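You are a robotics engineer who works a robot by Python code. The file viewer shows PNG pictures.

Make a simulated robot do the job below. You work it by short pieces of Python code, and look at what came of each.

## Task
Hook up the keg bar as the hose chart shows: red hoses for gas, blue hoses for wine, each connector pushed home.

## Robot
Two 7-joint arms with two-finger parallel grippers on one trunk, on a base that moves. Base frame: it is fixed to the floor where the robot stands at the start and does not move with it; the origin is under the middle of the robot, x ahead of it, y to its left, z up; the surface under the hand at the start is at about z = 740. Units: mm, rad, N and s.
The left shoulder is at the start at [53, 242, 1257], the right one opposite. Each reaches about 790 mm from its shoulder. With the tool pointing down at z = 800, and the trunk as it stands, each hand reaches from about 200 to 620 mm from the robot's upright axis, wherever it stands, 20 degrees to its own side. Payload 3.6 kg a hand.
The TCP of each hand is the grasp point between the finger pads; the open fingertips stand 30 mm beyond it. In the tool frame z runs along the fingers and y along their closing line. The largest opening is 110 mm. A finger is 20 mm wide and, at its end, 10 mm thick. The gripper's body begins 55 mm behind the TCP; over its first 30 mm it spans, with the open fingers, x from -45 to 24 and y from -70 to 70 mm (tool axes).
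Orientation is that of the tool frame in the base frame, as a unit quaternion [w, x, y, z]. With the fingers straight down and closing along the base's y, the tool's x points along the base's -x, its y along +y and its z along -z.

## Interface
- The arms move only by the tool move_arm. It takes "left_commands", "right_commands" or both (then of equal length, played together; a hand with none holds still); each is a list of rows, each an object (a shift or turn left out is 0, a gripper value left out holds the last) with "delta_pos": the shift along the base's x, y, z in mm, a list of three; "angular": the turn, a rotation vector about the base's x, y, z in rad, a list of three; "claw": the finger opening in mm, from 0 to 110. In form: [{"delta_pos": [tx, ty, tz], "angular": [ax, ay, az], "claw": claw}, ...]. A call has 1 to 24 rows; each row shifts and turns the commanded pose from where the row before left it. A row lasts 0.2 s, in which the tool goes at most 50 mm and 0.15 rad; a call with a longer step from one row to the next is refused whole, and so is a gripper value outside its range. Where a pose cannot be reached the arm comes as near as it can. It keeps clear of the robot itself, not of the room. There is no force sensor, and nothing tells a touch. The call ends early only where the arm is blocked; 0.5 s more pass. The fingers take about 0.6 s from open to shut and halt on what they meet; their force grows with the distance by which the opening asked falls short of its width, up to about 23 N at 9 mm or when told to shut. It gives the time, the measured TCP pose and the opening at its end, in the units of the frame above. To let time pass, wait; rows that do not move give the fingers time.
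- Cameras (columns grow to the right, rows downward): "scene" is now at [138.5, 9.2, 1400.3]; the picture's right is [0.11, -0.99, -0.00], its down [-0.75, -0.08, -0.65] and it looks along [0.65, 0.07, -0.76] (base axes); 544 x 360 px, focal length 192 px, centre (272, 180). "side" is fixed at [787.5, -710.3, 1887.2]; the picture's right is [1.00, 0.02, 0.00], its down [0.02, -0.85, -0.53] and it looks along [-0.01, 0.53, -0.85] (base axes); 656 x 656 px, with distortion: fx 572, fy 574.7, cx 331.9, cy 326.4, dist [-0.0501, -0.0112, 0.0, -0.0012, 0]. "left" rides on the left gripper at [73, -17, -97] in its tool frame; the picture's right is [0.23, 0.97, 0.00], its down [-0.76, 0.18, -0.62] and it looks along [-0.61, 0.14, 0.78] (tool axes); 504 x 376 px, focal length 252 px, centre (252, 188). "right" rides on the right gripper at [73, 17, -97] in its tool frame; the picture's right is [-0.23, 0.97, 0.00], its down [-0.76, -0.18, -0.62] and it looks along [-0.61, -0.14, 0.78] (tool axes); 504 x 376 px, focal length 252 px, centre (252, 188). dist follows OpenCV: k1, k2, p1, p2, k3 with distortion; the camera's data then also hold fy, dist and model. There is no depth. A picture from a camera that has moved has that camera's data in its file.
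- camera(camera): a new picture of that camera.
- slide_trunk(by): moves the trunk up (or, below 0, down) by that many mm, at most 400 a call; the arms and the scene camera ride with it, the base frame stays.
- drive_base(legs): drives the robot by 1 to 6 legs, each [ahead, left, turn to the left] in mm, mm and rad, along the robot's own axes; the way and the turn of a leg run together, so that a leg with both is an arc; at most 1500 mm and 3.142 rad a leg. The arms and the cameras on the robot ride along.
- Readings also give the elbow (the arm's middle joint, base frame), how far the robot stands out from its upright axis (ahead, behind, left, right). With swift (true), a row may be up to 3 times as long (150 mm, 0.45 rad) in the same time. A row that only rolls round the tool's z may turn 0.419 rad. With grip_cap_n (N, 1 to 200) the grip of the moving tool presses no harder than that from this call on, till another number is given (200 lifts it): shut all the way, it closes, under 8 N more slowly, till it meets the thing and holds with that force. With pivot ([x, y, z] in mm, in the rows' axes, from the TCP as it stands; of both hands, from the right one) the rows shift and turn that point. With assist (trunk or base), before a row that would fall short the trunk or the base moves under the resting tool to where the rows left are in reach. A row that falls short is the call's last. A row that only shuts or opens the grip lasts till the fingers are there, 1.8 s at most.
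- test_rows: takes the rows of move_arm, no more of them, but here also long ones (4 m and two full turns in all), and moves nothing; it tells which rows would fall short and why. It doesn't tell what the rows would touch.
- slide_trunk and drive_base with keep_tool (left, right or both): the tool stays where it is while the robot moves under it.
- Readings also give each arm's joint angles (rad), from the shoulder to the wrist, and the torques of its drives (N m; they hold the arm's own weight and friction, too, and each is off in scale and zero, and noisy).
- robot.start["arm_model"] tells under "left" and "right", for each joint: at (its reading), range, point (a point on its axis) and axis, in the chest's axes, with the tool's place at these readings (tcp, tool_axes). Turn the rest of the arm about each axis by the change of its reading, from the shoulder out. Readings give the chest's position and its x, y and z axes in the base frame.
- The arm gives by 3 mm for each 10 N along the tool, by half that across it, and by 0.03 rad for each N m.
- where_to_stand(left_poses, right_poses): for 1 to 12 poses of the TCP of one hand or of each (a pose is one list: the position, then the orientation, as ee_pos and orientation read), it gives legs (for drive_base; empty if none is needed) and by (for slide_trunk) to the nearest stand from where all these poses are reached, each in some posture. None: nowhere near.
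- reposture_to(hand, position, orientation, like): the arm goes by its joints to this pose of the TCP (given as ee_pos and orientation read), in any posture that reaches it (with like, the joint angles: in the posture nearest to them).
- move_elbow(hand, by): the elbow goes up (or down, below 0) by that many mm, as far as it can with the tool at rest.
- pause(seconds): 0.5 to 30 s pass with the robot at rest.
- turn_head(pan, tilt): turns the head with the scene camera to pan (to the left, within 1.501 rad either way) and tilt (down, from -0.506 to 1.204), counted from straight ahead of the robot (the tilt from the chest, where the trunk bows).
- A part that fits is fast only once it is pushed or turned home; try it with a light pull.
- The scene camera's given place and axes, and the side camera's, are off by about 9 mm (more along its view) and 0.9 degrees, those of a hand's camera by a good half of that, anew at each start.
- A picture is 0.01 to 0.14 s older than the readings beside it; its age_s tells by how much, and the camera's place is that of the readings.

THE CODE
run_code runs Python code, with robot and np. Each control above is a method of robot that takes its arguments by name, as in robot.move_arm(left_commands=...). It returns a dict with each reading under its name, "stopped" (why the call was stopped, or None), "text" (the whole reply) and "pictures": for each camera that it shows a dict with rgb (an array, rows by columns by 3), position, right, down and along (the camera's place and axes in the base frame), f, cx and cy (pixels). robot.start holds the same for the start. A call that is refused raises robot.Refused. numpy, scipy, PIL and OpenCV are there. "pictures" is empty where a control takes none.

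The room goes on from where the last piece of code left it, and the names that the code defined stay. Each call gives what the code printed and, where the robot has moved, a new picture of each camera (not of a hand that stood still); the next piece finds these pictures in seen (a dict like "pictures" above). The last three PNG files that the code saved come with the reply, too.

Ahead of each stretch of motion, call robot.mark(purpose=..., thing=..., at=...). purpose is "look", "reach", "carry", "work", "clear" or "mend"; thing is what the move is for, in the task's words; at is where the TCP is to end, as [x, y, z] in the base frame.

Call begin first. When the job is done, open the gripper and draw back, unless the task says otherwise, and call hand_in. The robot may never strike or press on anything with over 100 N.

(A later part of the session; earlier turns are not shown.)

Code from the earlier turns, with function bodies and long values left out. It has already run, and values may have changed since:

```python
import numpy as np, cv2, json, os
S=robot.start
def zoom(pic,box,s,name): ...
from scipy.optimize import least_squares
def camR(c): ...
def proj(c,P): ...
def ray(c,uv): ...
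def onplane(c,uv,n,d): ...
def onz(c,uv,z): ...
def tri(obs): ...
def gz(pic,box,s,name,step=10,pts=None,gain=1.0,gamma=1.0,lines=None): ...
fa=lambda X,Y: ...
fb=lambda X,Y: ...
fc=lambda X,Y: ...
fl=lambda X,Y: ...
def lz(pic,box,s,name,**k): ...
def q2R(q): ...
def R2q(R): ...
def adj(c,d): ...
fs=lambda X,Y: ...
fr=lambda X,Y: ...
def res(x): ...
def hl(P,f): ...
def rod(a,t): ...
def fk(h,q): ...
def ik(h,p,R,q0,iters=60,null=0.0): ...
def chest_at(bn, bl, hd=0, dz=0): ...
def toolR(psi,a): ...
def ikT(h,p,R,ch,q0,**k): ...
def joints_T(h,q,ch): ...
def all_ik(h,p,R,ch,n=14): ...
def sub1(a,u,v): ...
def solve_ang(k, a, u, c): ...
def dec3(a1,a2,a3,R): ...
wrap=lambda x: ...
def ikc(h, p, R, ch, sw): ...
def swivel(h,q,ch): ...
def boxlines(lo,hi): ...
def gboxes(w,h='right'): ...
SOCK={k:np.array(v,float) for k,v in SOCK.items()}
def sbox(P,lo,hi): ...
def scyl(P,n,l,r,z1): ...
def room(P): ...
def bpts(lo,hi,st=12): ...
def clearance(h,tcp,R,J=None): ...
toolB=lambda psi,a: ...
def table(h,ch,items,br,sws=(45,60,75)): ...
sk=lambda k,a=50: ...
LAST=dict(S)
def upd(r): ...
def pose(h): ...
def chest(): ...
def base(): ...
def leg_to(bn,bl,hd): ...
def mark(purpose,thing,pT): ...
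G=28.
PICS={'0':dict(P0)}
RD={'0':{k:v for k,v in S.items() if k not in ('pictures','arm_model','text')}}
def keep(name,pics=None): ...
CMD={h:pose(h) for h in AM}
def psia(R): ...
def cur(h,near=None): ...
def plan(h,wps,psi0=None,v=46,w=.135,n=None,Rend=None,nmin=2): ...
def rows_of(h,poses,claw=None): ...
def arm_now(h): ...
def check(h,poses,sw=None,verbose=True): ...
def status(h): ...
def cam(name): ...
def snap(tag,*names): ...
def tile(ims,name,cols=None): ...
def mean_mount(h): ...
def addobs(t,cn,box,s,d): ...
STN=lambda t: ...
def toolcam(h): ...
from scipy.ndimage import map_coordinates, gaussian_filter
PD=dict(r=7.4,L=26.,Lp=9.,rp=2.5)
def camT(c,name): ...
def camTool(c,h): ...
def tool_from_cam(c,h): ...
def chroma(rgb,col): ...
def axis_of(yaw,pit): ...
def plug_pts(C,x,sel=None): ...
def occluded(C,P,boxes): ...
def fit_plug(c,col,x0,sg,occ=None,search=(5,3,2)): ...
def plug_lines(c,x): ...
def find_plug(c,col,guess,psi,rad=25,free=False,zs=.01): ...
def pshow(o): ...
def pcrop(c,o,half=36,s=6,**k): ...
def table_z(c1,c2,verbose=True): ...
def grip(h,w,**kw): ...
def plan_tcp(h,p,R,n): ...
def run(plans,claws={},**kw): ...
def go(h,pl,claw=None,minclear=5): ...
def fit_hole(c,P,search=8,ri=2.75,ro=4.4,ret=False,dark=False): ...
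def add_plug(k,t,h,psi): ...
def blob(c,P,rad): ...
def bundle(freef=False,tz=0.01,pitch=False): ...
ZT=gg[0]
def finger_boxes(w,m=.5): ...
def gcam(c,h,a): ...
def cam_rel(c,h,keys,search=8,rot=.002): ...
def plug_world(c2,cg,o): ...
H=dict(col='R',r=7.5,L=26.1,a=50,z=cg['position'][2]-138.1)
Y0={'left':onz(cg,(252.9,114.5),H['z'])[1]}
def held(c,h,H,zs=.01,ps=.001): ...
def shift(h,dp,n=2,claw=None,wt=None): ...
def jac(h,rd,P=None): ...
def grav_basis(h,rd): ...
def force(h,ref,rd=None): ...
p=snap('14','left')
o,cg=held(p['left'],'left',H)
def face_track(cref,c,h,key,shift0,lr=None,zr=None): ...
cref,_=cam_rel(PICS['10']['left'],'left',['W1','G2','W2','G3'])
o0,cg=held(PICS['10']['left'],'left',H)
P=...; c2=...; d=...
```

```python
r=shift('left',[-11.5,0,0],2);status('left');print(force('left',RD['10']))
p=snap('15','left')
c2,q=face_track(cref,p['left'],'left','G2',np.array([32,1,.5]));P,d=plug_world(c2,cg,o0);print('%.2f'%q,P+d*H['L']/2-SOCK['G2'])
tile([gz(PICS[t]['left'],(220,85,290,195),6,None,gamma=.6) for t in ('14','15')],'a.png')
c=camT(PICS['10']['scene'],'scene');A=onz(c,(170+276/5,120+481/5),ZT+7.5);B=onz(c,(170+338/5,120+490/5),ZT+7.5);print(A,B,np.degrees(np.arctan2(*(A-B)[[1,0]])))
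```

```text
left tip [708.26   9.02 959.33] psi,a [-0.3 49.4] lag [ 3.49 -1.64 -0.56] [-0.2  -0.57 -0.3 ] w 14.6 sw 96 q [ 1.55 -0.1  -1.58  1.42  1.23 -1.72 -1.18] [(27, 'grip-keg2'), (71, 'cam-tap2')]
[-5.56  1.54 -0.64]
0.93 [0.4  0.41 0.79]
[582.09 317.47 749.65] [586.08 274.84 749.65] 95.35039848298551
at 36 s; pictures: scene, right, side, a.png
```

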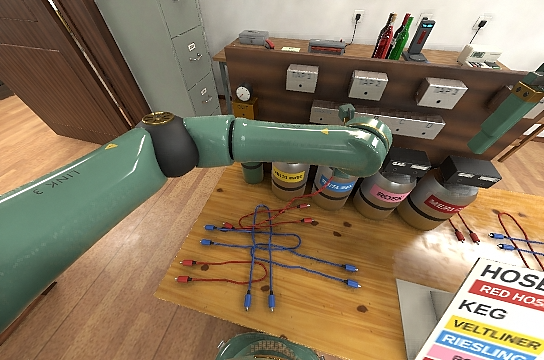

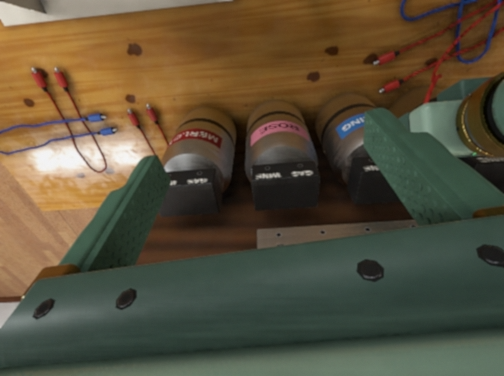

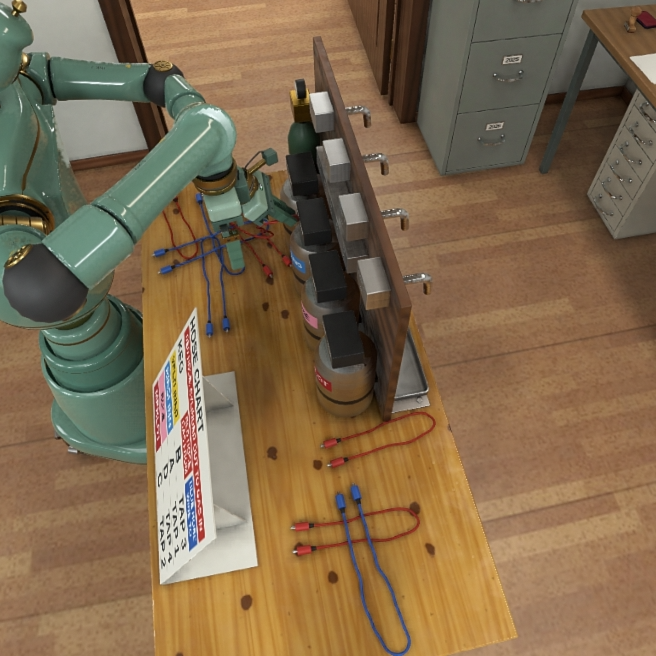

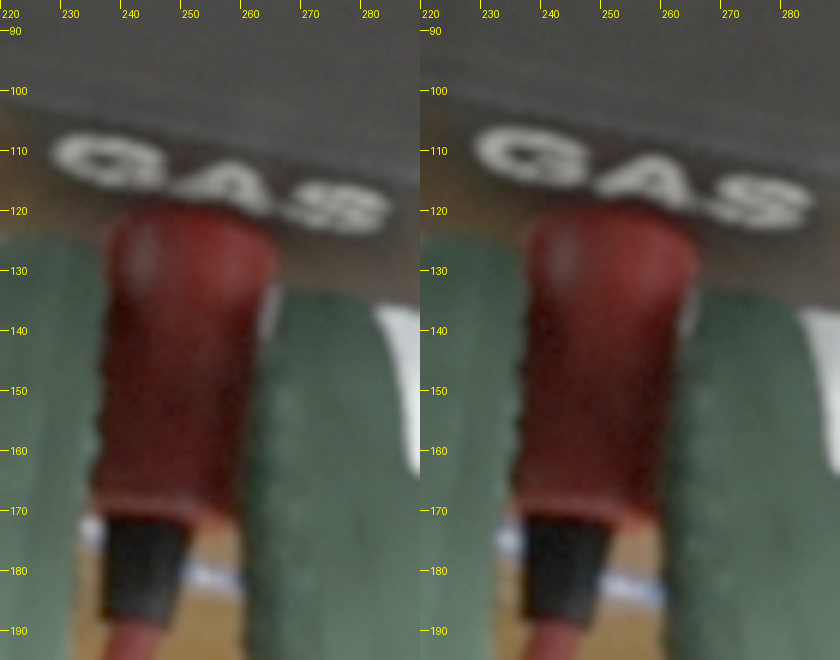

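```python
def run(plans,claws={},tol=12,**kw):
    N=max(len(v) for v in plans.values());rows={}
    for h,ps in plans.items():
        ps=list(ps)+[ps[-1]]*(N-len(ps));plans[h]=ps;c=claws.get(h)
        if c is not None and np.ndim(c): c=list(c)+[c[-1]]*(N-len(c))
        rows[h]=rows_of(h,ps,c)
    for i in range(0,N,24):
        r=upd(robot.move_arm(**{h+'_commands':v[i:i+24] for h,v in rows.items()},**kw))
        for h in plans: CMD[h]=plans[h][min(i+24,N)-1]
        if r.get('stopped') or 'short' in r['text'] or 'out of reach' in r['text'] or max(np.linalg.norm(pose(h)[0]-CMD[h][0]) for h in plans)>tol:
            print([k for k in r if k not in S],r.get('stopped'))
            for h in plans: CMD[h]=pose(h)
            raise RuntimeError('move ended early')
    return r
NS=[20]
def sn(*names): NS[0]+=1; return snap(str(NS[0]),*names)
def measure(h,col,guess,psi,rad=25,r0=8.):
    p=sn(h);c=camT(p[h],h);PD.update(r=r0,L=26.)
    o=find_plug(c,col,np.array(guess,float),psi,rad=rad,free=True)
    if o is None: raise RuntimeError('no plug')
    x=o['x'].copy();x[2]=ZT+x[5];o=fit_plug(c,col,x,[3,3,.01,.3,.001,.5,2],search=(2,2))
    print('found',pshow(o));return o,c
def tipz(a,h): return ZT+ZOFF[h]+2*np.sin(np.radians(a))+10*np.cos(np.radians(a))
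ZOFF={'left':749.2-ZT-7.96,'right':0.}
def grasp(h,o,c,col,a,xoff=0.):
    x=o['x'];psi=cur(h,None)[1];psi+=(np.degrees(x[3])-psi+180)%360-180
    pc,Rc=tool_from_cam(PICS[str(NS[0])][h],h);tipc=pc+G*Rc[:,2];tip0=cur(h)[0]
    d=axis_of(x[3],0);tgt=tip0+(x[:3]-tipc)+d*(xoff+x[6]/2-13);tgt[2]=tipz(a,h)
    dpsi=(psia(Rc)[0]-psia(CMD[h][1])[0]+180)%360-180
    mid=tgt+[0,0,14]
    pl=plan(h,[(mid,psi-YAW0[h],a),(tgt,psi-YAW0[h],a)],v=16,w=.1)
    cl=min(clearance(h,p,R)[0] for p,R in pl)
    if cl[0]<3: raise RuntimeError('too near %s'%(cl,))
    run({h:pl});grip(h,0);status(h);w=LAST[h+'_gripper_width']
    Hh=dict(col=col,r=(w+.3)/2,L=x[6],a=a,x=13-x[6]/2-xoff);Hh['z']=ZH[h]+Hh['r']-7.5-(tipz(a,h)-tipz(50,h))
    p=sn(h);oh,cg=held(p[h],h,Hh);Hh['x']=oh['x'][0];Hh['pic']=str(NS[0]);print('held',pshow(oh));HELD[h]=Hh
    return oh,cg
HELD={};YAW0={'left':0.,'right':0.};ZH={'left':-1.2,'right':-.5}
def release_to(h,wps,w=32,psi0=None,back=(-30,0,38),minclear=5,claw2=None,**k):
    P,psi,a=cur(h,0)
    pl=plan(h,[(P+back,psi,a)]+wps,psi0=psi,**k);cl,ok=check(h,pl)
    if not ok or cl<minclear: raise RuntimeError('not run')
    grip(h,w);cw=None if claw2 is None else [None]*4+[claw2]*(len(pl)-4);run({h:pl},{h:cw});status(h)
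mark('reach','other connector of the red hose',np.array([584,296,750])-G*toolB(95,50)[:,2])
release_to('left',[([610,190,940],55,50),([584,296,790],95,50)])
o,c=measure('left','R',[584,296],95,r0=7.5)
p=sn('scene','side');tile([pcrop(c,o,half=60,s=5),gz(p['side'],(250,190,370,310),5,None,gamma=.8)],'a.png')
```

```text
left 16 rows; clear ((47, 'grip-keg2'), 0) margin -0.08 noik 0 q_end [ 1.27  0.22 -1.69  1.36  1.9  -2.51  0.58] | every row is in reach
left tip [584.46 296.67 788.88] psi,a [94.7 49.6] lag [ 0.43  0.51 -1.25] [ 0.4   0.19 -0.32] w 31.8 sw 71 q [ 1.52  0.13 -2.09  1.35  1.97 -2.07  0.42] [(56, 'fore-keg1'), (57, 'wrist-keg1')]
blob far [422.75 352.14 749.65]
Traceback (most recent call last):
  File "code39", line 47, in <module>
    o,c=measure('left','R',[584,296],95,r0=7.5)
        ~~~~~~~^^^^^^^^^^^^^^^^^^^^^^^^^^^^^^^^
  File "code39", line 21, in measure
    if o is None: raise RuntimeError('no plug')
                  ^^^^^^^^^^^^^^^^^^^^^^^^^^^^^
RuntimeError: no plug
at 40 s; pictures: scene, left, side
```

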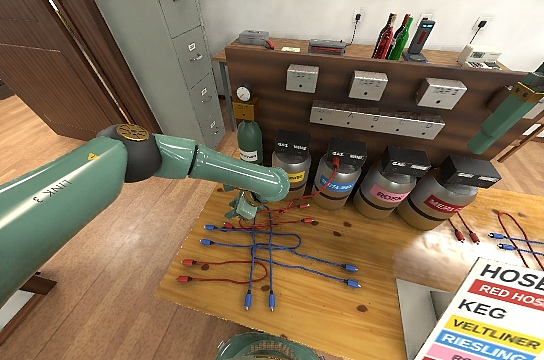

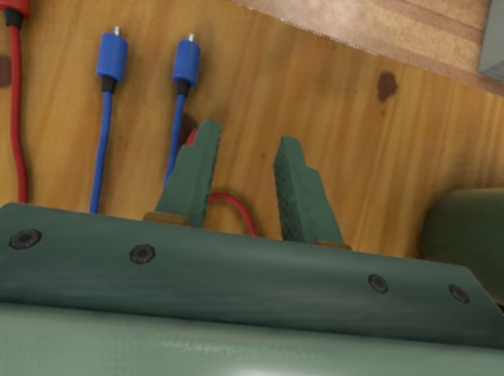

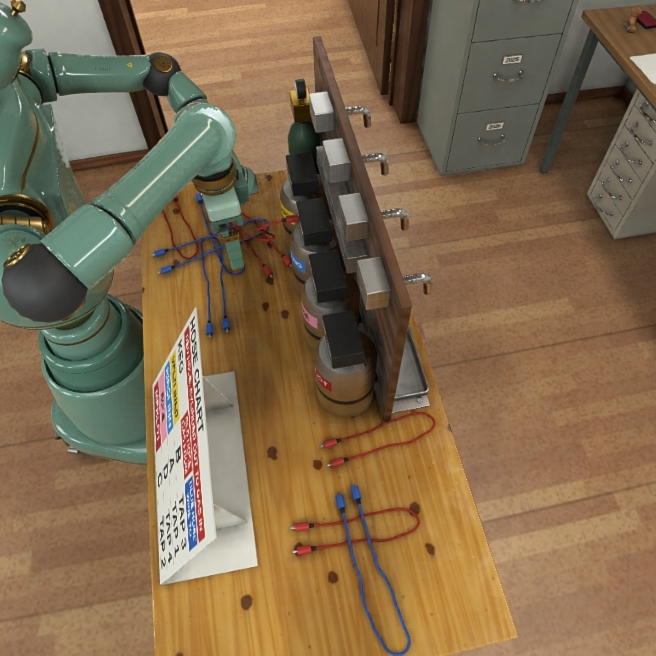

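```python
p=sn('scene','left','side')
tile([gz(p['left'],(140,90,280,240),4.5,None,gamma=.75),gz(p['scene'],(200,140,350,260),5,None,gamma=.85,step=20)],'a.png')
c=camT(p['left'],'left');print(onz(c,(192,137),ZT+7.5),onz(c,(180,110),ZT+2.5),onz(c,(168,180),ZT+2.5))
c=camT(p['scene'],'scene');print(onz(c,(230,225),ZT+7.5))
```

```text
[548.6  301.1  749.65] [535.09 318.27 744.65] [539.65 268.34 744.65]
[555.96 289.55 749.65]
at 40 s; pictures: a.png
```

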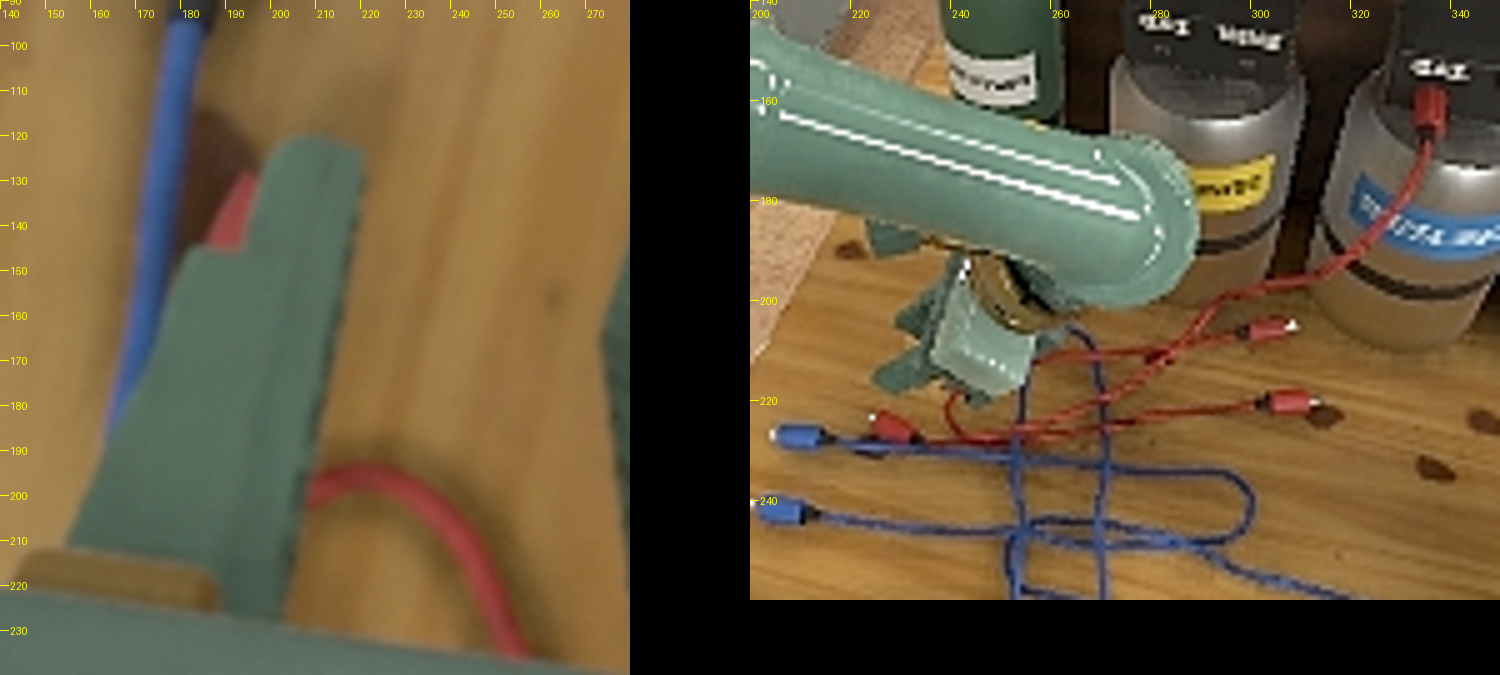

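```python
go('left',plan('left',[([555,295,778],76,50)],v=20))
o,c=measure('left','R',[553,296],75,r0=7.5)
tile([pcrop(c,o,half=65,s=7)],'a.png')
```

```text
left 5 rows; clear ((57, 'grip-table'), 4) margin 0.41 noik 0 q_end [ 1.53  0.21 -2.16  1.66  1.73 -2.02  0.38] | every row is in reach
left tip [555.2  295.57 778.51] psi,a [75.9 49.8] lag [0.15 0.51 0.45] [ 0.21  0.01 -0.15] w 31.8 sw 72 q [ 1.52  0.21 -2.14  1.66  1.73 -2.04  0.39] [(58, 'grip-table'), (117, 'wrist-table')]
found P [551.39 290.96 750.55] psi 78.2 pit 0.0 r 8.38 L 25.34 n [13, 12, 10, 2] rms 0.64
at 41 s; pictures: scene, left, side, a.png
```

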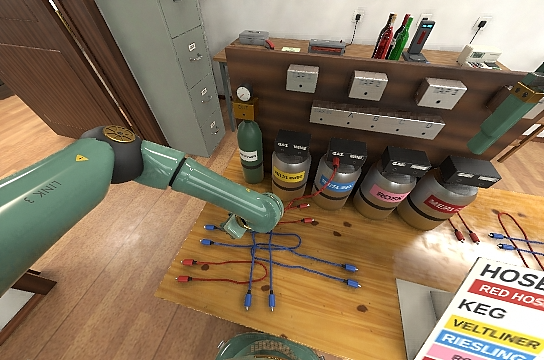

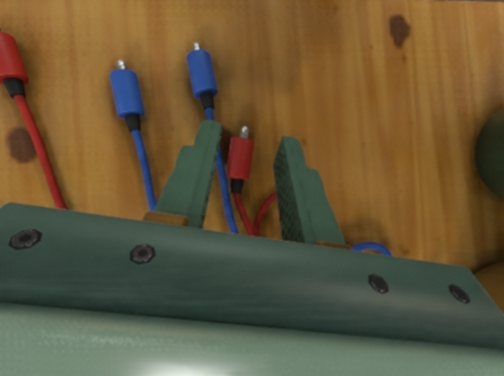

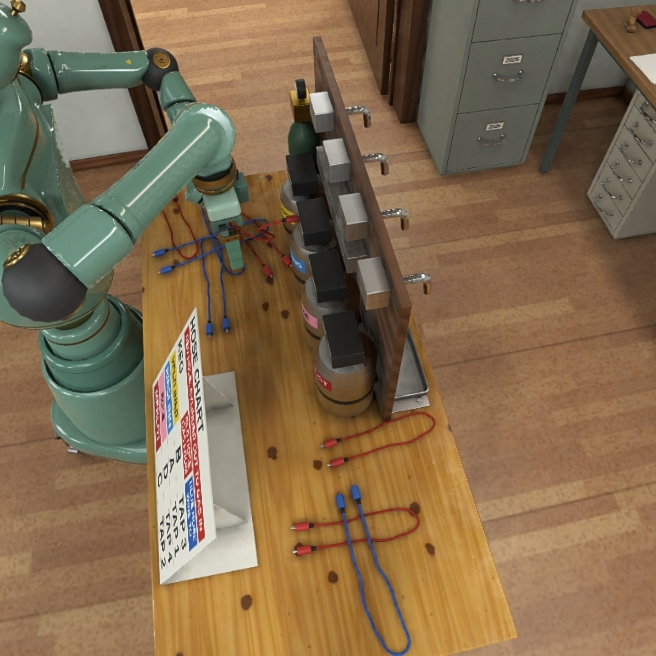

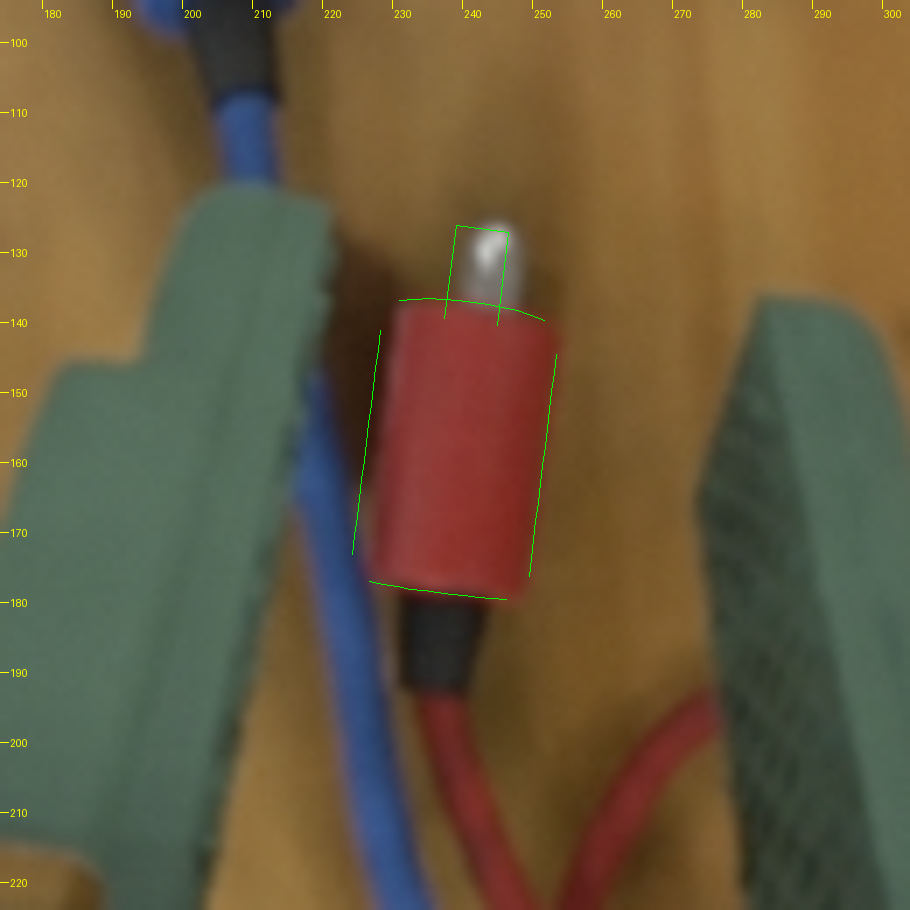

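```python
def chroma(rgb,col):
    a=rgb.astype(float)+4
    return (a[...,0]-a[...,1])/np.maximum(a[...,0]+a[...,1],110) if col=='R' else (a[...,2]-a[...,0])/np.maximum(a[...,2]+a[...,0],90)
x=o['x'].copy();x[2]=ZT+7.5;x[5]=7.5;x[6]=26;x[:3]=onz(c,(239.7,158.5),ZT+7.5);x[3]=np.radians(76)
o=fit_plug(c,'R',x,[1,1,.01,.1,.001,.02,.3],search=(2,2));print(pshow(o));x=o['x']
pc,Rc=tool_from_cam(PICS[str(NS[0])]['left'],'left');off=cur('left')[0]-(pc+G*Rc[:,2]);print(off)
psi=np.degrees(x[3]);d=axis_of(x[3],0);rt=np.array([d[1],-d[0],0]);b=x[:3]+off;z0=tipz(50,'left');b[2]=z0
pl=plan('left',[(b+5*rt+[0,0,16],psi,50),(b+5.5*rt+[0,0,6.5],psi,50),(b+17*rt+[0,0,5.5],psi+1,50),(b+24*rt+[0,0,3],psi+2,50),(b+25*rt,psi+2,50)],v=6)
go('left',pl)
o,c=measure('left','R',(b+17*rt)[:2],psi+3,r0=7.5)
tile([pcrop(c,o,half=65,s=6)],'a.png')
```

```text
P [551.92 291.01 749.65] psi 78.1 pit 0.0 r 7.89 L 25.72 n [13, 13, 11, 2] rms 0.31
[ 0.62  1.25 -1.42]
left 10 rows; clear ((28, 'grip-table'), 9) margin 0.41 noik 0 q_end [ 1.45  0.13 -2.14  1.43  1.71 -1.96  0.29] | every row is in reach
left tip [577.   287.59 752.27] psi,a [80.1 49.6] lag [0.06 0.34 2.95] [0.42 0.14 0.05] w 32.6 sw 74 q [ 1.44  0.14 -2.11  1.43  1.72 -2.    0.3 ] [(31, 'grip-table'), (90, 'wrist-table')]
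found P [566.49 278.59 750.14] psi 74.5 pit 0.0 r 7.97 L 26.48 n [13, 13, 11, 2] rms 0.33
at 44 s; pictures: scene, left, side, a.png
```

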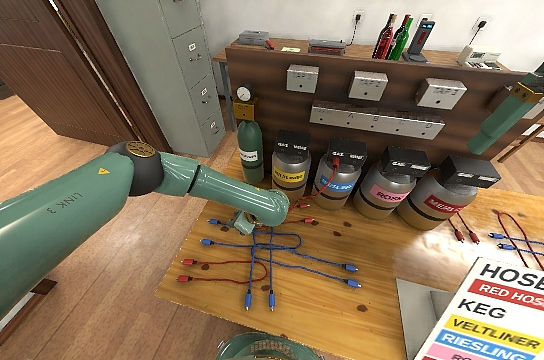

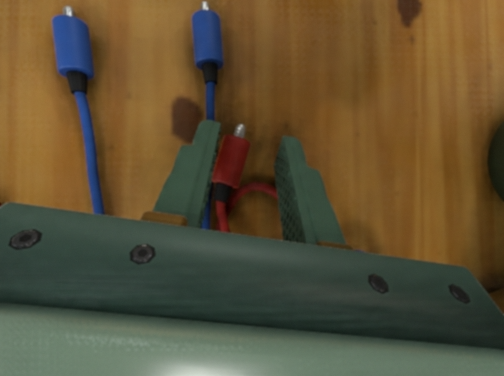

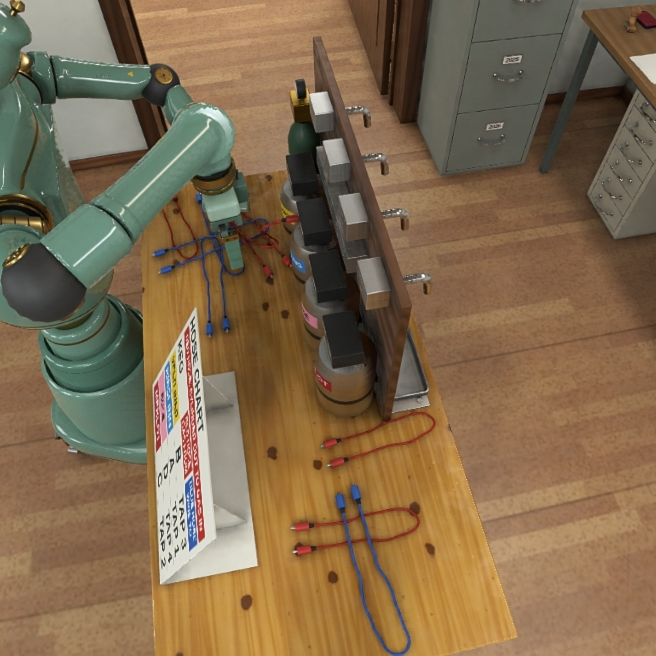

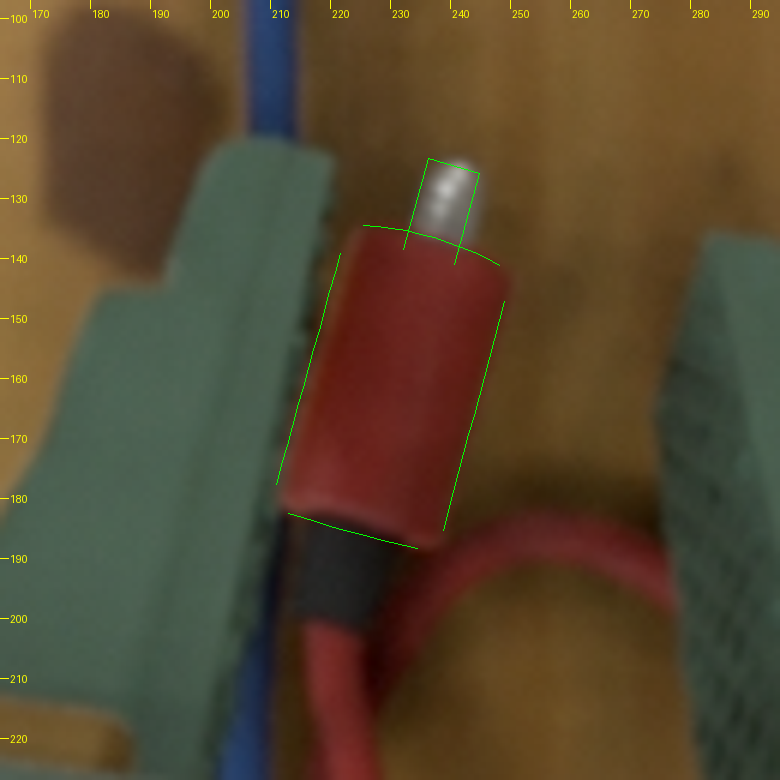

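```python
print(NS,force('left',RD[str(NS[0]-1)]))
for t,x0 in (('5',[629.3,290.6,749.65,np.radians(78.5)]),('4',[629.6,290.8,749.65,np.radians(78.5)]),('5',[682.9,270.9,749.65,np.radians(74.4)]),(str(NS[0]-1),[551.9,291,752,np.radians(77)]),(str(NS[0]),[566.5,278.6,752,np.radians(74.5)])):
    c=camT(PICS[t]['left'],'left');oo=fit_plug(c,'R',[*x0,0,7.5,26.1],[5,5,15,.3,.5,.003,.01],search=(3,2,2,2));print(t,pshow(oo),oo['sd'][[2,4]]*[1,57.3])
    oo=fit_plug(c,'R',[*x0[:2],749.65,x0[3],0,7.5,26.1],[5,5,.01,.3,.001,1,2],search=(3,2,2,2));print('   ',pshow(oo))
cs=camT(PICS['22']['scene'],'scene');cl=camT(PICS[str(NS[0]-1)]['left'],'left')
print(tri([(cs,(200+(893-750)/5,140+427/5)),(cl,(239.9,158.5))]),tri([(cs,(200+(873-750)/5,140+417/5)),(cl,(244.3,128))]),tri([(cs,(200+(922-750)/5,140+439/5)),(cl,(236.8,191))]))
print('B1a check',tri([(cs,(200+(800-750)/5,140+436/5)),(cl,(202,73))]))
tile([gz(PICS['22']['scene'],(200,210,260,245),12,None,gamma=.85),gz(PICS['10']['scene'],(200,205,260,240),12,None,gamma=.85)],'a.png')
```

```text
[24] [ 5.43 -2.15 -9.94]
5 P [629.16 290.31 750.18] psi 77.6 pit -7.2 r 7.50 L 26.10 n [13, 13, 11, 2] rms 0.33 [0.54 2.7 ]
    P [629.25 290.49 749.65] psi 78.3 pit -0.0 r 7.58 L 26.32 n [13, 13, 11, 2] rms 0.35
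4 P [629.6  290.74 749.74] psi 78.5 pit -0.9 r 7.50 L 26.10 n [13, 13, 11, 2] rms 0.26 [0.74 1.83]
    P [629.62 290.79 749.65] psi 78.5 pit -0.0 r 7.54 L 26.01 n [13, 13, 11, 2] rms 0.24
5 P [682.88 270.77 749.88] psi 75.4 pit 1.8 r 7.50 L 26.10 n [13, 11, 11, 1] rms 0.69 [0.79 1.36]
    P [682.96 270.77 749.65] psi 74.2 pit -0.0 r 7.56 L 25.83 n [13, 11, 11, 1] rms 0.67
23 P [551.32 291.21 758.73] psi 79.9 pit 20.9 r 7.50 L 26.10 n [13, 13, 11, 11] rms 0.30 [0.77 1.29]
    P [551.91 291.02 749.65] psi 78.1 pit 0.0 r 7.98 L 25.64 n [13, 13, 11, 2] rms 0.29
24 P [565.99 277.11 757.17] psi 74.4 pit -6.9 r 7.50 L 26.10 n [13, 13, 11, 11] rms 0.35 [0.61 1.02]
    P [566.51 278.64 749.65] psi 74.5 pit 0.0 r 7.99 L 26.57 n [13, 13, 11, 2] rms 0.33
(array([551.3 , 290.99, 755.2 ]), [array([ 0.1, -0. ]), array([-0.4, -0.6])]) (array([557.5 , 310.85, 747.46]), [array([-0.4,  0. ]), array([0.8, 1.7])]) (array([547.72, 270.03, 755.69]), [array([ 0., -0.]), array([-0.1, -0.1])])
B1a check (array([531.92, 347.99, 751.51]), [array([-0., -0.]), array([0. , 0.1])])
at 44 s; pictures: a.png
```

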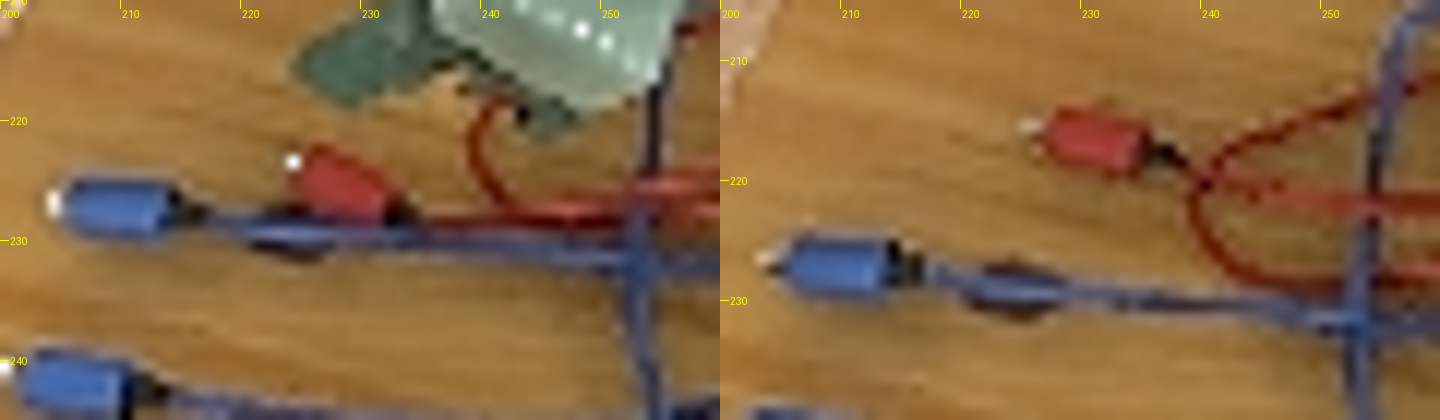

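```python
P,psi,a=cur('left');d=axis_of(np.radians(psi),0)
go('left',plan('left',[(P+[0,0,8]-2*d,psi-1,50),(P+[0,0,9.5]-9*d,76,50)],v=7))
p=sn('left','scene');c=camT(p['left'],'left')
o=fit_plug(c,'R',[566,277,756,np.radians(75),np.radians(-5),7.5,26.1],[5,5,15,.3,.1,.003,.01],search=(7,3,2,2));print(pshow(o))
tile([pcrop(c,o,half=65,s=6)],'a.png')
```

```text
left 4 rows; clear ((31, 'grip-table'), 0) margin 0.45 noik 0 q_end [ 1.45  0.14 -2.12  1.49  1.69 -2.    0.29] | every row is in reach
left tip [573.9  279.19 759.61] psi,a [75.9 49.8] lag [-1.52  0.88  0.85] [ 0.24  0.16 -0.09] w 31.5 sw 74 q [ 1.45  0.14 -2.12  1.49  1.69 -2.    0.29] [(39, 'grip-table'), (98, 'wrist-table')]
P [566.08 275.32 752.72] psi 74.6 pit 0.4 r 7.50 L 26.10 n [13, 13, 11, 2] rms 0.28
at 45 s; pictures: scene, left, side, a.png
```

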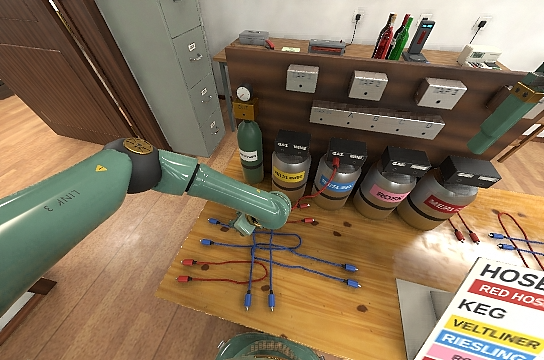

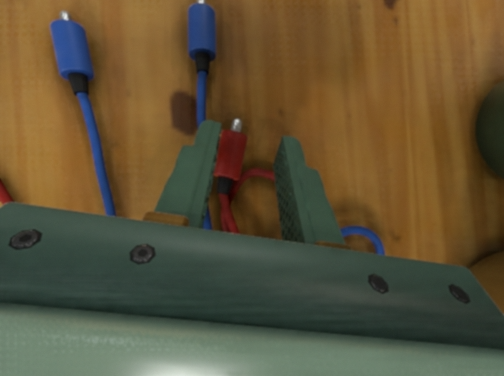

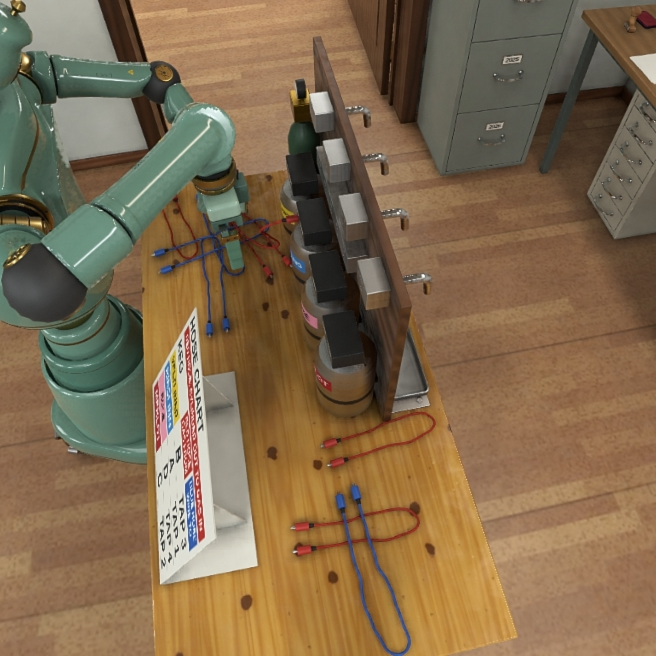

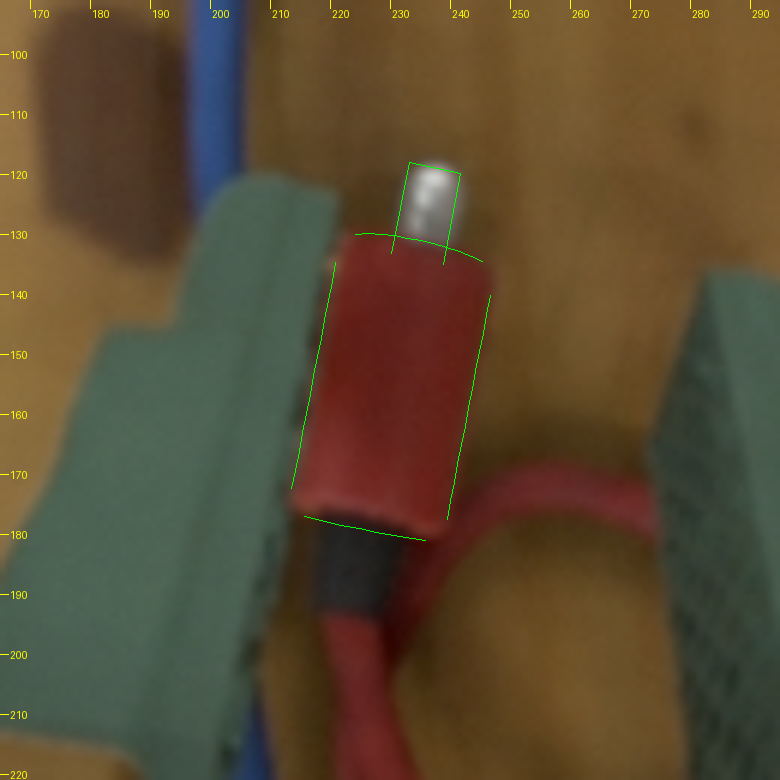

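```python
P,psi,a=cur('left');d=axis_of(np.radians(psi),0);rt=np.array([d[1],-d[0],0])
pl=plan('left',[(P-5.5*d+[0,0,-4.3],75,50)],n=3)
run({'left':pl},{'left':[22,19,19]});grip('left',0,grip_cap_n=4);status('left');p=sn('left');i1=gz(p['left'],(195,100,305,210),5,None,gamma=.75)
print(force('left',RD['25']))
if not 13.5<LAST['left_gripper_width']<16.5: tile([i1],'a.png');raise RuntimeError('grip')
P,psi,a=cur('left');Q=P+24*d+12*rt;Q[2]=tipz(50,'left')
pl=plan('left',[(P+[0,0,6]+5*d+2*rt,psi,50),(Q+[0,0,8],psi,50),(Q,psi,50)],v=8);run({'left':pl});status('left');print(force('left',RD['25']))
grip('left',0,grip_cap_n=200);status('left');p=sn('left')
H=dict(col='R',r=7.5,L=26.1,a=50,z=ZH['left']);o,cg=held(p['left'],'left',H);print(pshow(o));H['x']=o['x'][0];HELD['left']=H
tile([i1,gz(p['left'],(195,100,305,210),5,None,gamma=.75,lines=plug_lines(cg,o['x'])),gz(PICS['6']['left'],(195,100,305,210),5,None,gamma=.75)],'a.png')
```

```text
left tip [573.59 272.97 754.37] psi,a [75.2 49.6] lag [-0.59 -0.05 -0.15] [ 0.32 -0.29  0.15] w 14.7 sw 74 q [ 1.44  0.13 -2.12  1.49  1.68 -2.    0.3 ] [(33, 'grip-table'), (92, 'wrist-table')]
[-0.52 -0.13 -0.3 ]
left tip [590.51 292.4  751.  ] psi,a [75.1 49.5] lag [-1.11 -1.06  1.65] [ 0.45 -0.21  0.1 ] w 15.1 sw 74 q [ 1.43  0.16 -2.1   1.44  1.62 -1.96  0.2 ] [(30, 'grip-table'), (89, 'wrist-table')]
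[-0.03 -0.01 -4.72]
left tip [590.73 292.37 750.95] psi,a [74.6 49.7] lag [-1.09 -0.96  1.65] [ 0.23 -0.33 -0.39] w 14.3 sw 74 q [ 1.43  0.17 -2.1   1.44  1.61 -1.96  0.2 ] [(30, 'grip-table'), (89, 'wrist-table')]
P [-1.51  0.43 -1.2 ] psi -0.0 pit 0.0 r 7.54 L 26.01 n [2, 0, 11, 1] rms 0.67
at 50 s; pictures: scene, left, side, a.png
```

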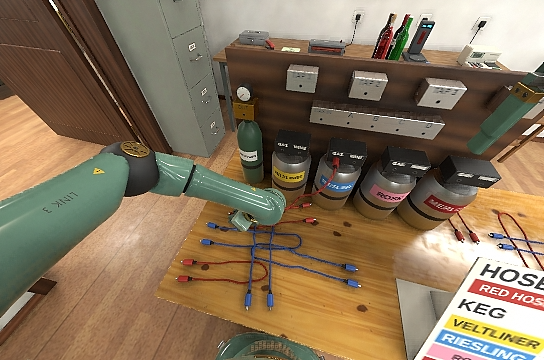

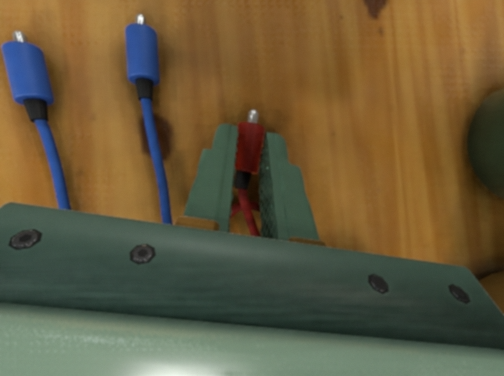

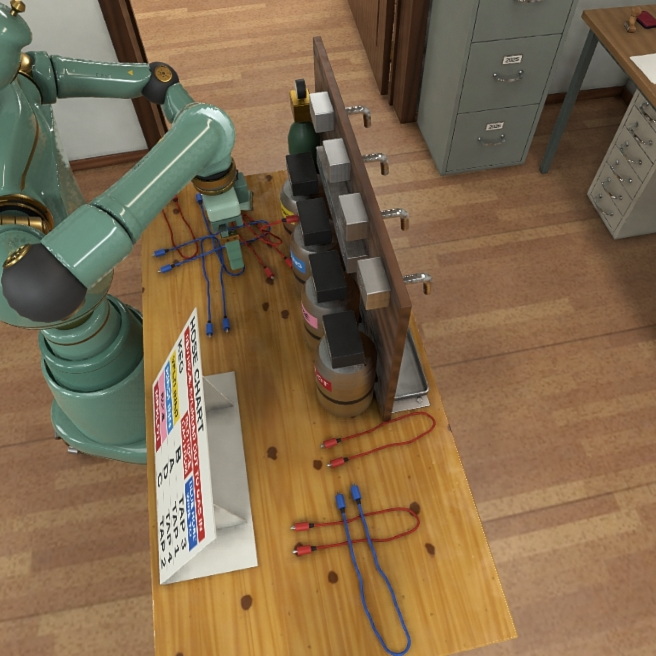

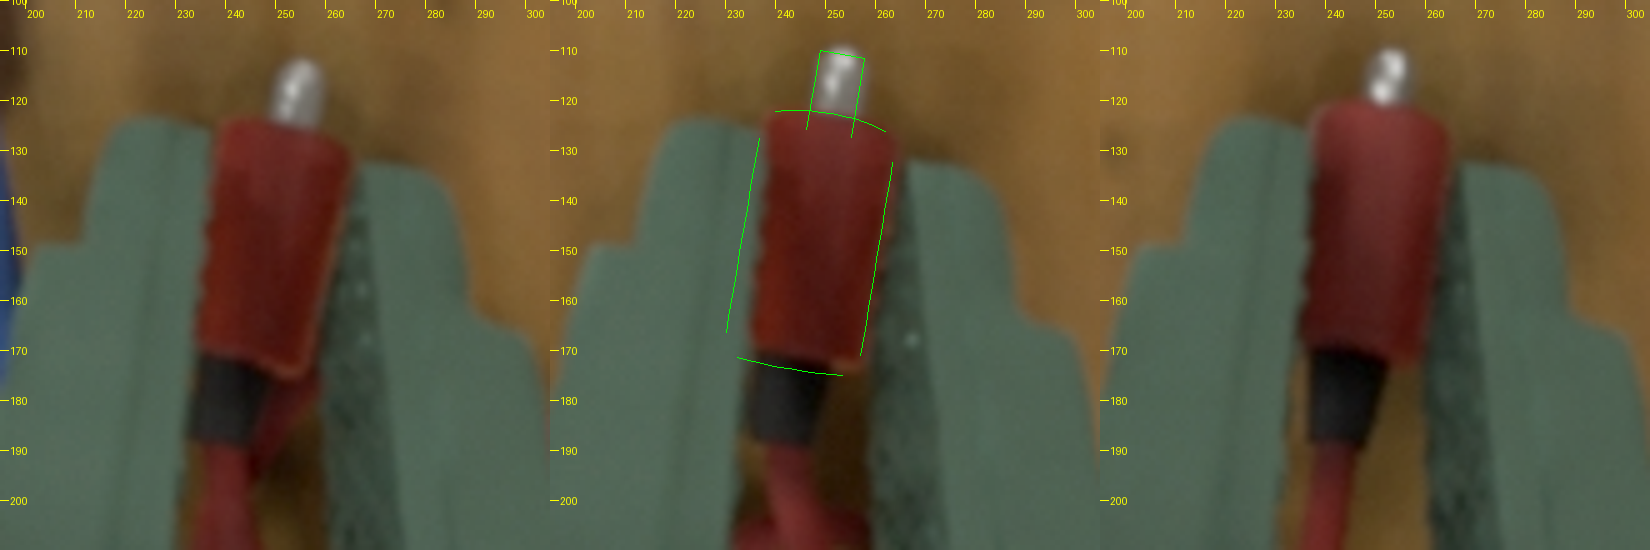

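```python
k0=str(NS[0])
r=shift('left',[0,0,-.6],1,claw=0) if False else None
p0,R0=CMD['left'];run({'left':[(p0+[0,0,-.7],R0)]*4},{'left':0},grip_cap_n=1);status('left');print(force('left',RD['25']));p=sn('left');k1=str(NS[0])
grip('left',0,grip_cap_n=200);status('left');print(force('left',RD['25']));p=sn('left')
tile([gz(PICS[k]['left'],(220,100,285,200),6,None,gamma=.75) for k in (k0,k1,str(NS[0]),'6')],'a.png')
```

```text
left tip [591.95 292.87 749.39] psi,a [74.7 49.9] lag [ 0.35 -0.45  0.85] [ 0.17  0.18 -0.3 ] w 15.0 sw 74 q [ 1.43  0.17 -2.1   1.43  1.61 -1.95  0.19] [(28, 'grip-table'), (88, 'wrist-table')]
[-0.17  1.45 -1.47]
left tip [592.03 292.98 749.41] psi,a [74.7 49.8] lag [ 0.47 -0.37  0.85] [ 0.26  0.24 -0.27] w 14.2 sw 74 q [ 1.43  0.17 -2.1   1.43  1.62 -1.95  0.19] [(28, 'grip-table'), (88, 'wrist-table')]
[ 0.37  0.2  -1.  ]
at 52 s; pictures: scene, side, a.png
```

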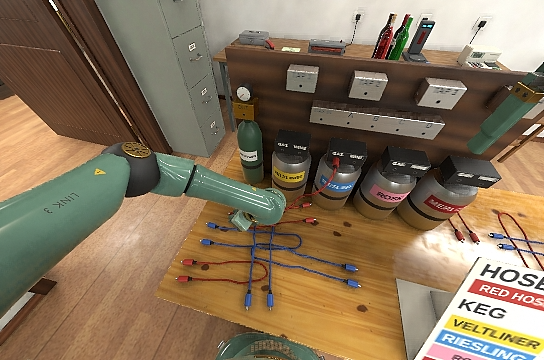

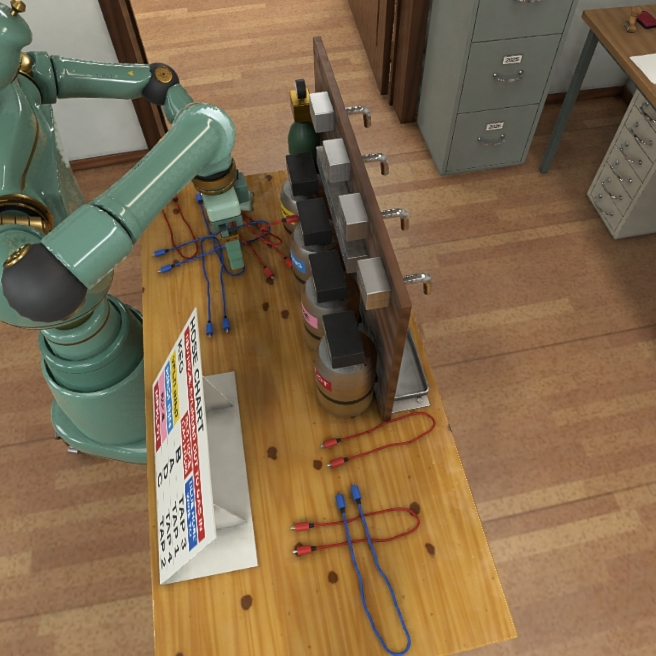

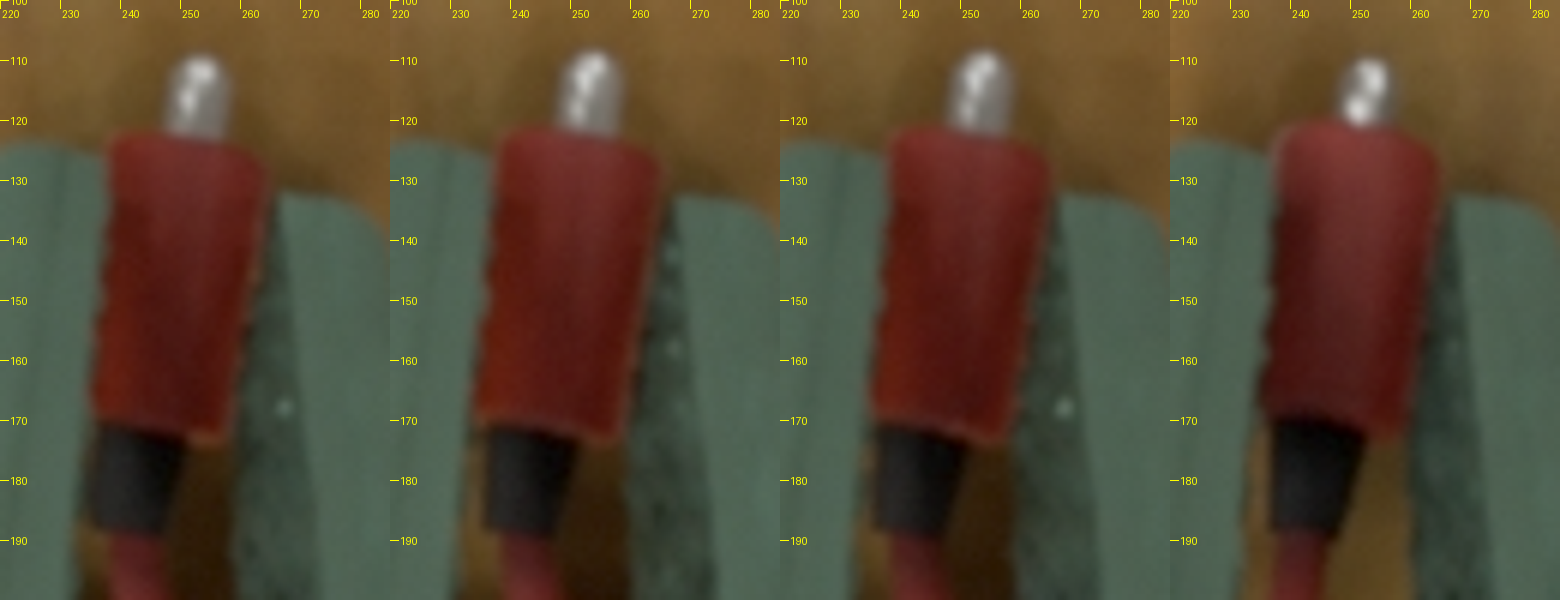

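```python
PIN=dict(Lp=9.,rp=2.3,Lr=10.,rr=3.2)
def feats(cg,col,x,z,th,r,L,y):
    """image positions of pin tip, front rim, rear rim, relief end along the connector"""
    d=np.array([np.cos(th),0,np.sin(th)]);u=np.array([-np.sin(th),0,np.cos(th)]);P=np.array([x,y,z]);C=cg['position']
    e1=C-P;e1=e1-d*(d@e1);e1/=np.linalg.norm(e1)
    s=P+d*(L/2+PIN['Lp']-PIN['rp']);v=(s-C)/np.linalg.norm(s-C);t=d-v*(v@d);tip=s+PIN['rp']*t/np.linalg.norm(t)
    rear=[P-d*L/2+e1*r,P-d*L/2+e1*(PIN['rr']+1.2)];uv=proj(cg,[tip,P+d*L/2+e1*r,*rear,P-d*(L/2+PIN['Lr'])+e1*PIN['rr']])
    return np.array([uv[0],uv[1],uv[2] if uv[2,1]>uv[3,1] else uv[3],uv[4]])
def edge_meas(c,col,uv,dirn,rad=4):
    a=c['rgb'].astype(float);M=chroma(c['rgb'],col);sat=(a[...,0]-a[...,2])/(a[...,0]+a[...,2]+8);val=a[...,0 if col=='R' else 2];out=[]
    ss=np.arange(-rad-3,rad+3.01,.2);lat=np.array([dirn[1],-dirn[0]])
    for i,(img,sg_) in enumerate(((sat,1),(M,-1),(val,1),(val,-1))):
        pr=np.mean([map_coordinates(img,((uv[i]+k*lat+ss[:,None]*dirn)[:,::-1]-.5).T,order=1) for k in (-1,0,1)],0)*sg_
        g=gaussian_filter(pr,2.5);j=15+np.argmax(g[20:-10]-g[10:-20]);lo,hi=pr[j-13:j-8].mean(),pr[j+9:j+14].mean()
        out.append(uv[i]+dirn*(ss[j+9]+.1-.2*np.clip((pr[j-9:j+10]-lo)/(hi-lo),0,1).sum()))
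    return np.array(out)
def tilt(c,h,Hh,zs=3.,contact=None,use=(1,1,1,1),verbose=True):
    cg=gcam(c,h,Hh['a'])[0];x=np.array([Hh['x'],Hh['z'],Hh.get('th',0.),Hh['L']]);x0=x.copy();F=lambda x:feats(cg,Hh['col'],x[0],x[1],x[2],Hh['r'],x[3],Y0[h]-.3)
    uv=F(x);dirn=uv[0]-uv[3];dirn/=np.linalg.norm(dirn);m=edge_meas(c,Hh['col'],uv,dirn)
    def f(x):
        zz=(x[1]-x0[1])/zs if contact is None else (x[1]-contact-np.hypot(x[2],.01)*x[3]/2)/zs
        return np.r_[((F(x)-m)@dirn)*np.array(use)/.25,zz,(x[3]-x0[3])/Hh.get('sL',.3),x[2]/.3]
    s=min((least_squares(f,x+[0,0,t,0],x_scale=[1,1,.05,1]) for t in(-.1,.1)),key=lambda s:s.cost);x=s.x
    if verbose: print('tilt fit x %.2f z %.2f pitch %.1f L %.2f  pin z %.2f res'%(x[0],x[1],np.degrees(x[2]),x[3],x[1]+x[2]*(x[3]/2+6)),s.fun.round(1))
    return x,m,(F(x)-m)@dirn
kL=str(NS[0]);H=dict(col='R',r=7.5,L=26.1,a=50,z=-.1,x=-1.3);cg=gcam(PICS[kL]['left'],'left',50)[0]
uv=feats(cg,'R',-1.3,-.1,0,7.5,26.1,Y0['left']-.3);dirn=uv[0]-uv[3];dirn/=np.linalg.norm(dirn);m=edge_meas(PICS[kL]['left'],'R',uv,dirn);print(uv,m)
def f(x):
    PIN.update(Lp=x[2],Lr=x[3]);return (feats(cg,'R',x[0],-.1,0,7.5,x[1],Y0['left']-.3)-m)@dirn
x=least_squares(f,[-1.3,26,9,10]).x;print(x);f(x);H.update(x=x[0],L=x[1]);HELD['left']=H
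for k in ('6',k0,k1,kL): tilt(PICS[k]['left'],'left',dict(H,sL=.02))
tile([gz(PICS[k]['left'],(220,100,285,200),6,None,gamma=.75,pts=tilt(PICS[k]['left'],'left',H,verbose=False)[1]) for k in (kL,'6')],'a.png')
```

```text
[[254.34 109.66]
 [252.31 121.84]
 [244.01 171.54]
 [240.91 190.16]] [[254.58 108.24]
 [252.2  122.47]
 [244.03 171.46]
 [241.06 189.26]]
[-1.45 25.72 10.14  9.56]
tilt fit x -1.67 z 1.87 pitch -8.5 L 25.72  pin z -0.92 res [-0.3  0.8 -1.9  1.5  0.7 -0.1 -0.5]
tilt fit x -1.29 z -1.90 pitch 0.0 L 25.72  pin z -1.88 res [-0.   0.1 -0.  -0.1 -0.6 -0.   0. ]
tilt fit x -1.40 z -0.16 pitch -0.1 L 25.72  pin z -0.21 res [-0.1  0.2 -0.3  0.2 -0.  -0.  -0. ]
tilt fit x -1.42 z -0.20 pitch 0.1 L 25.72  pin z -0.17 res [ 0.  0.  0. -0. -0. -0.  0.]
at 52 s; pictures: a.png
```

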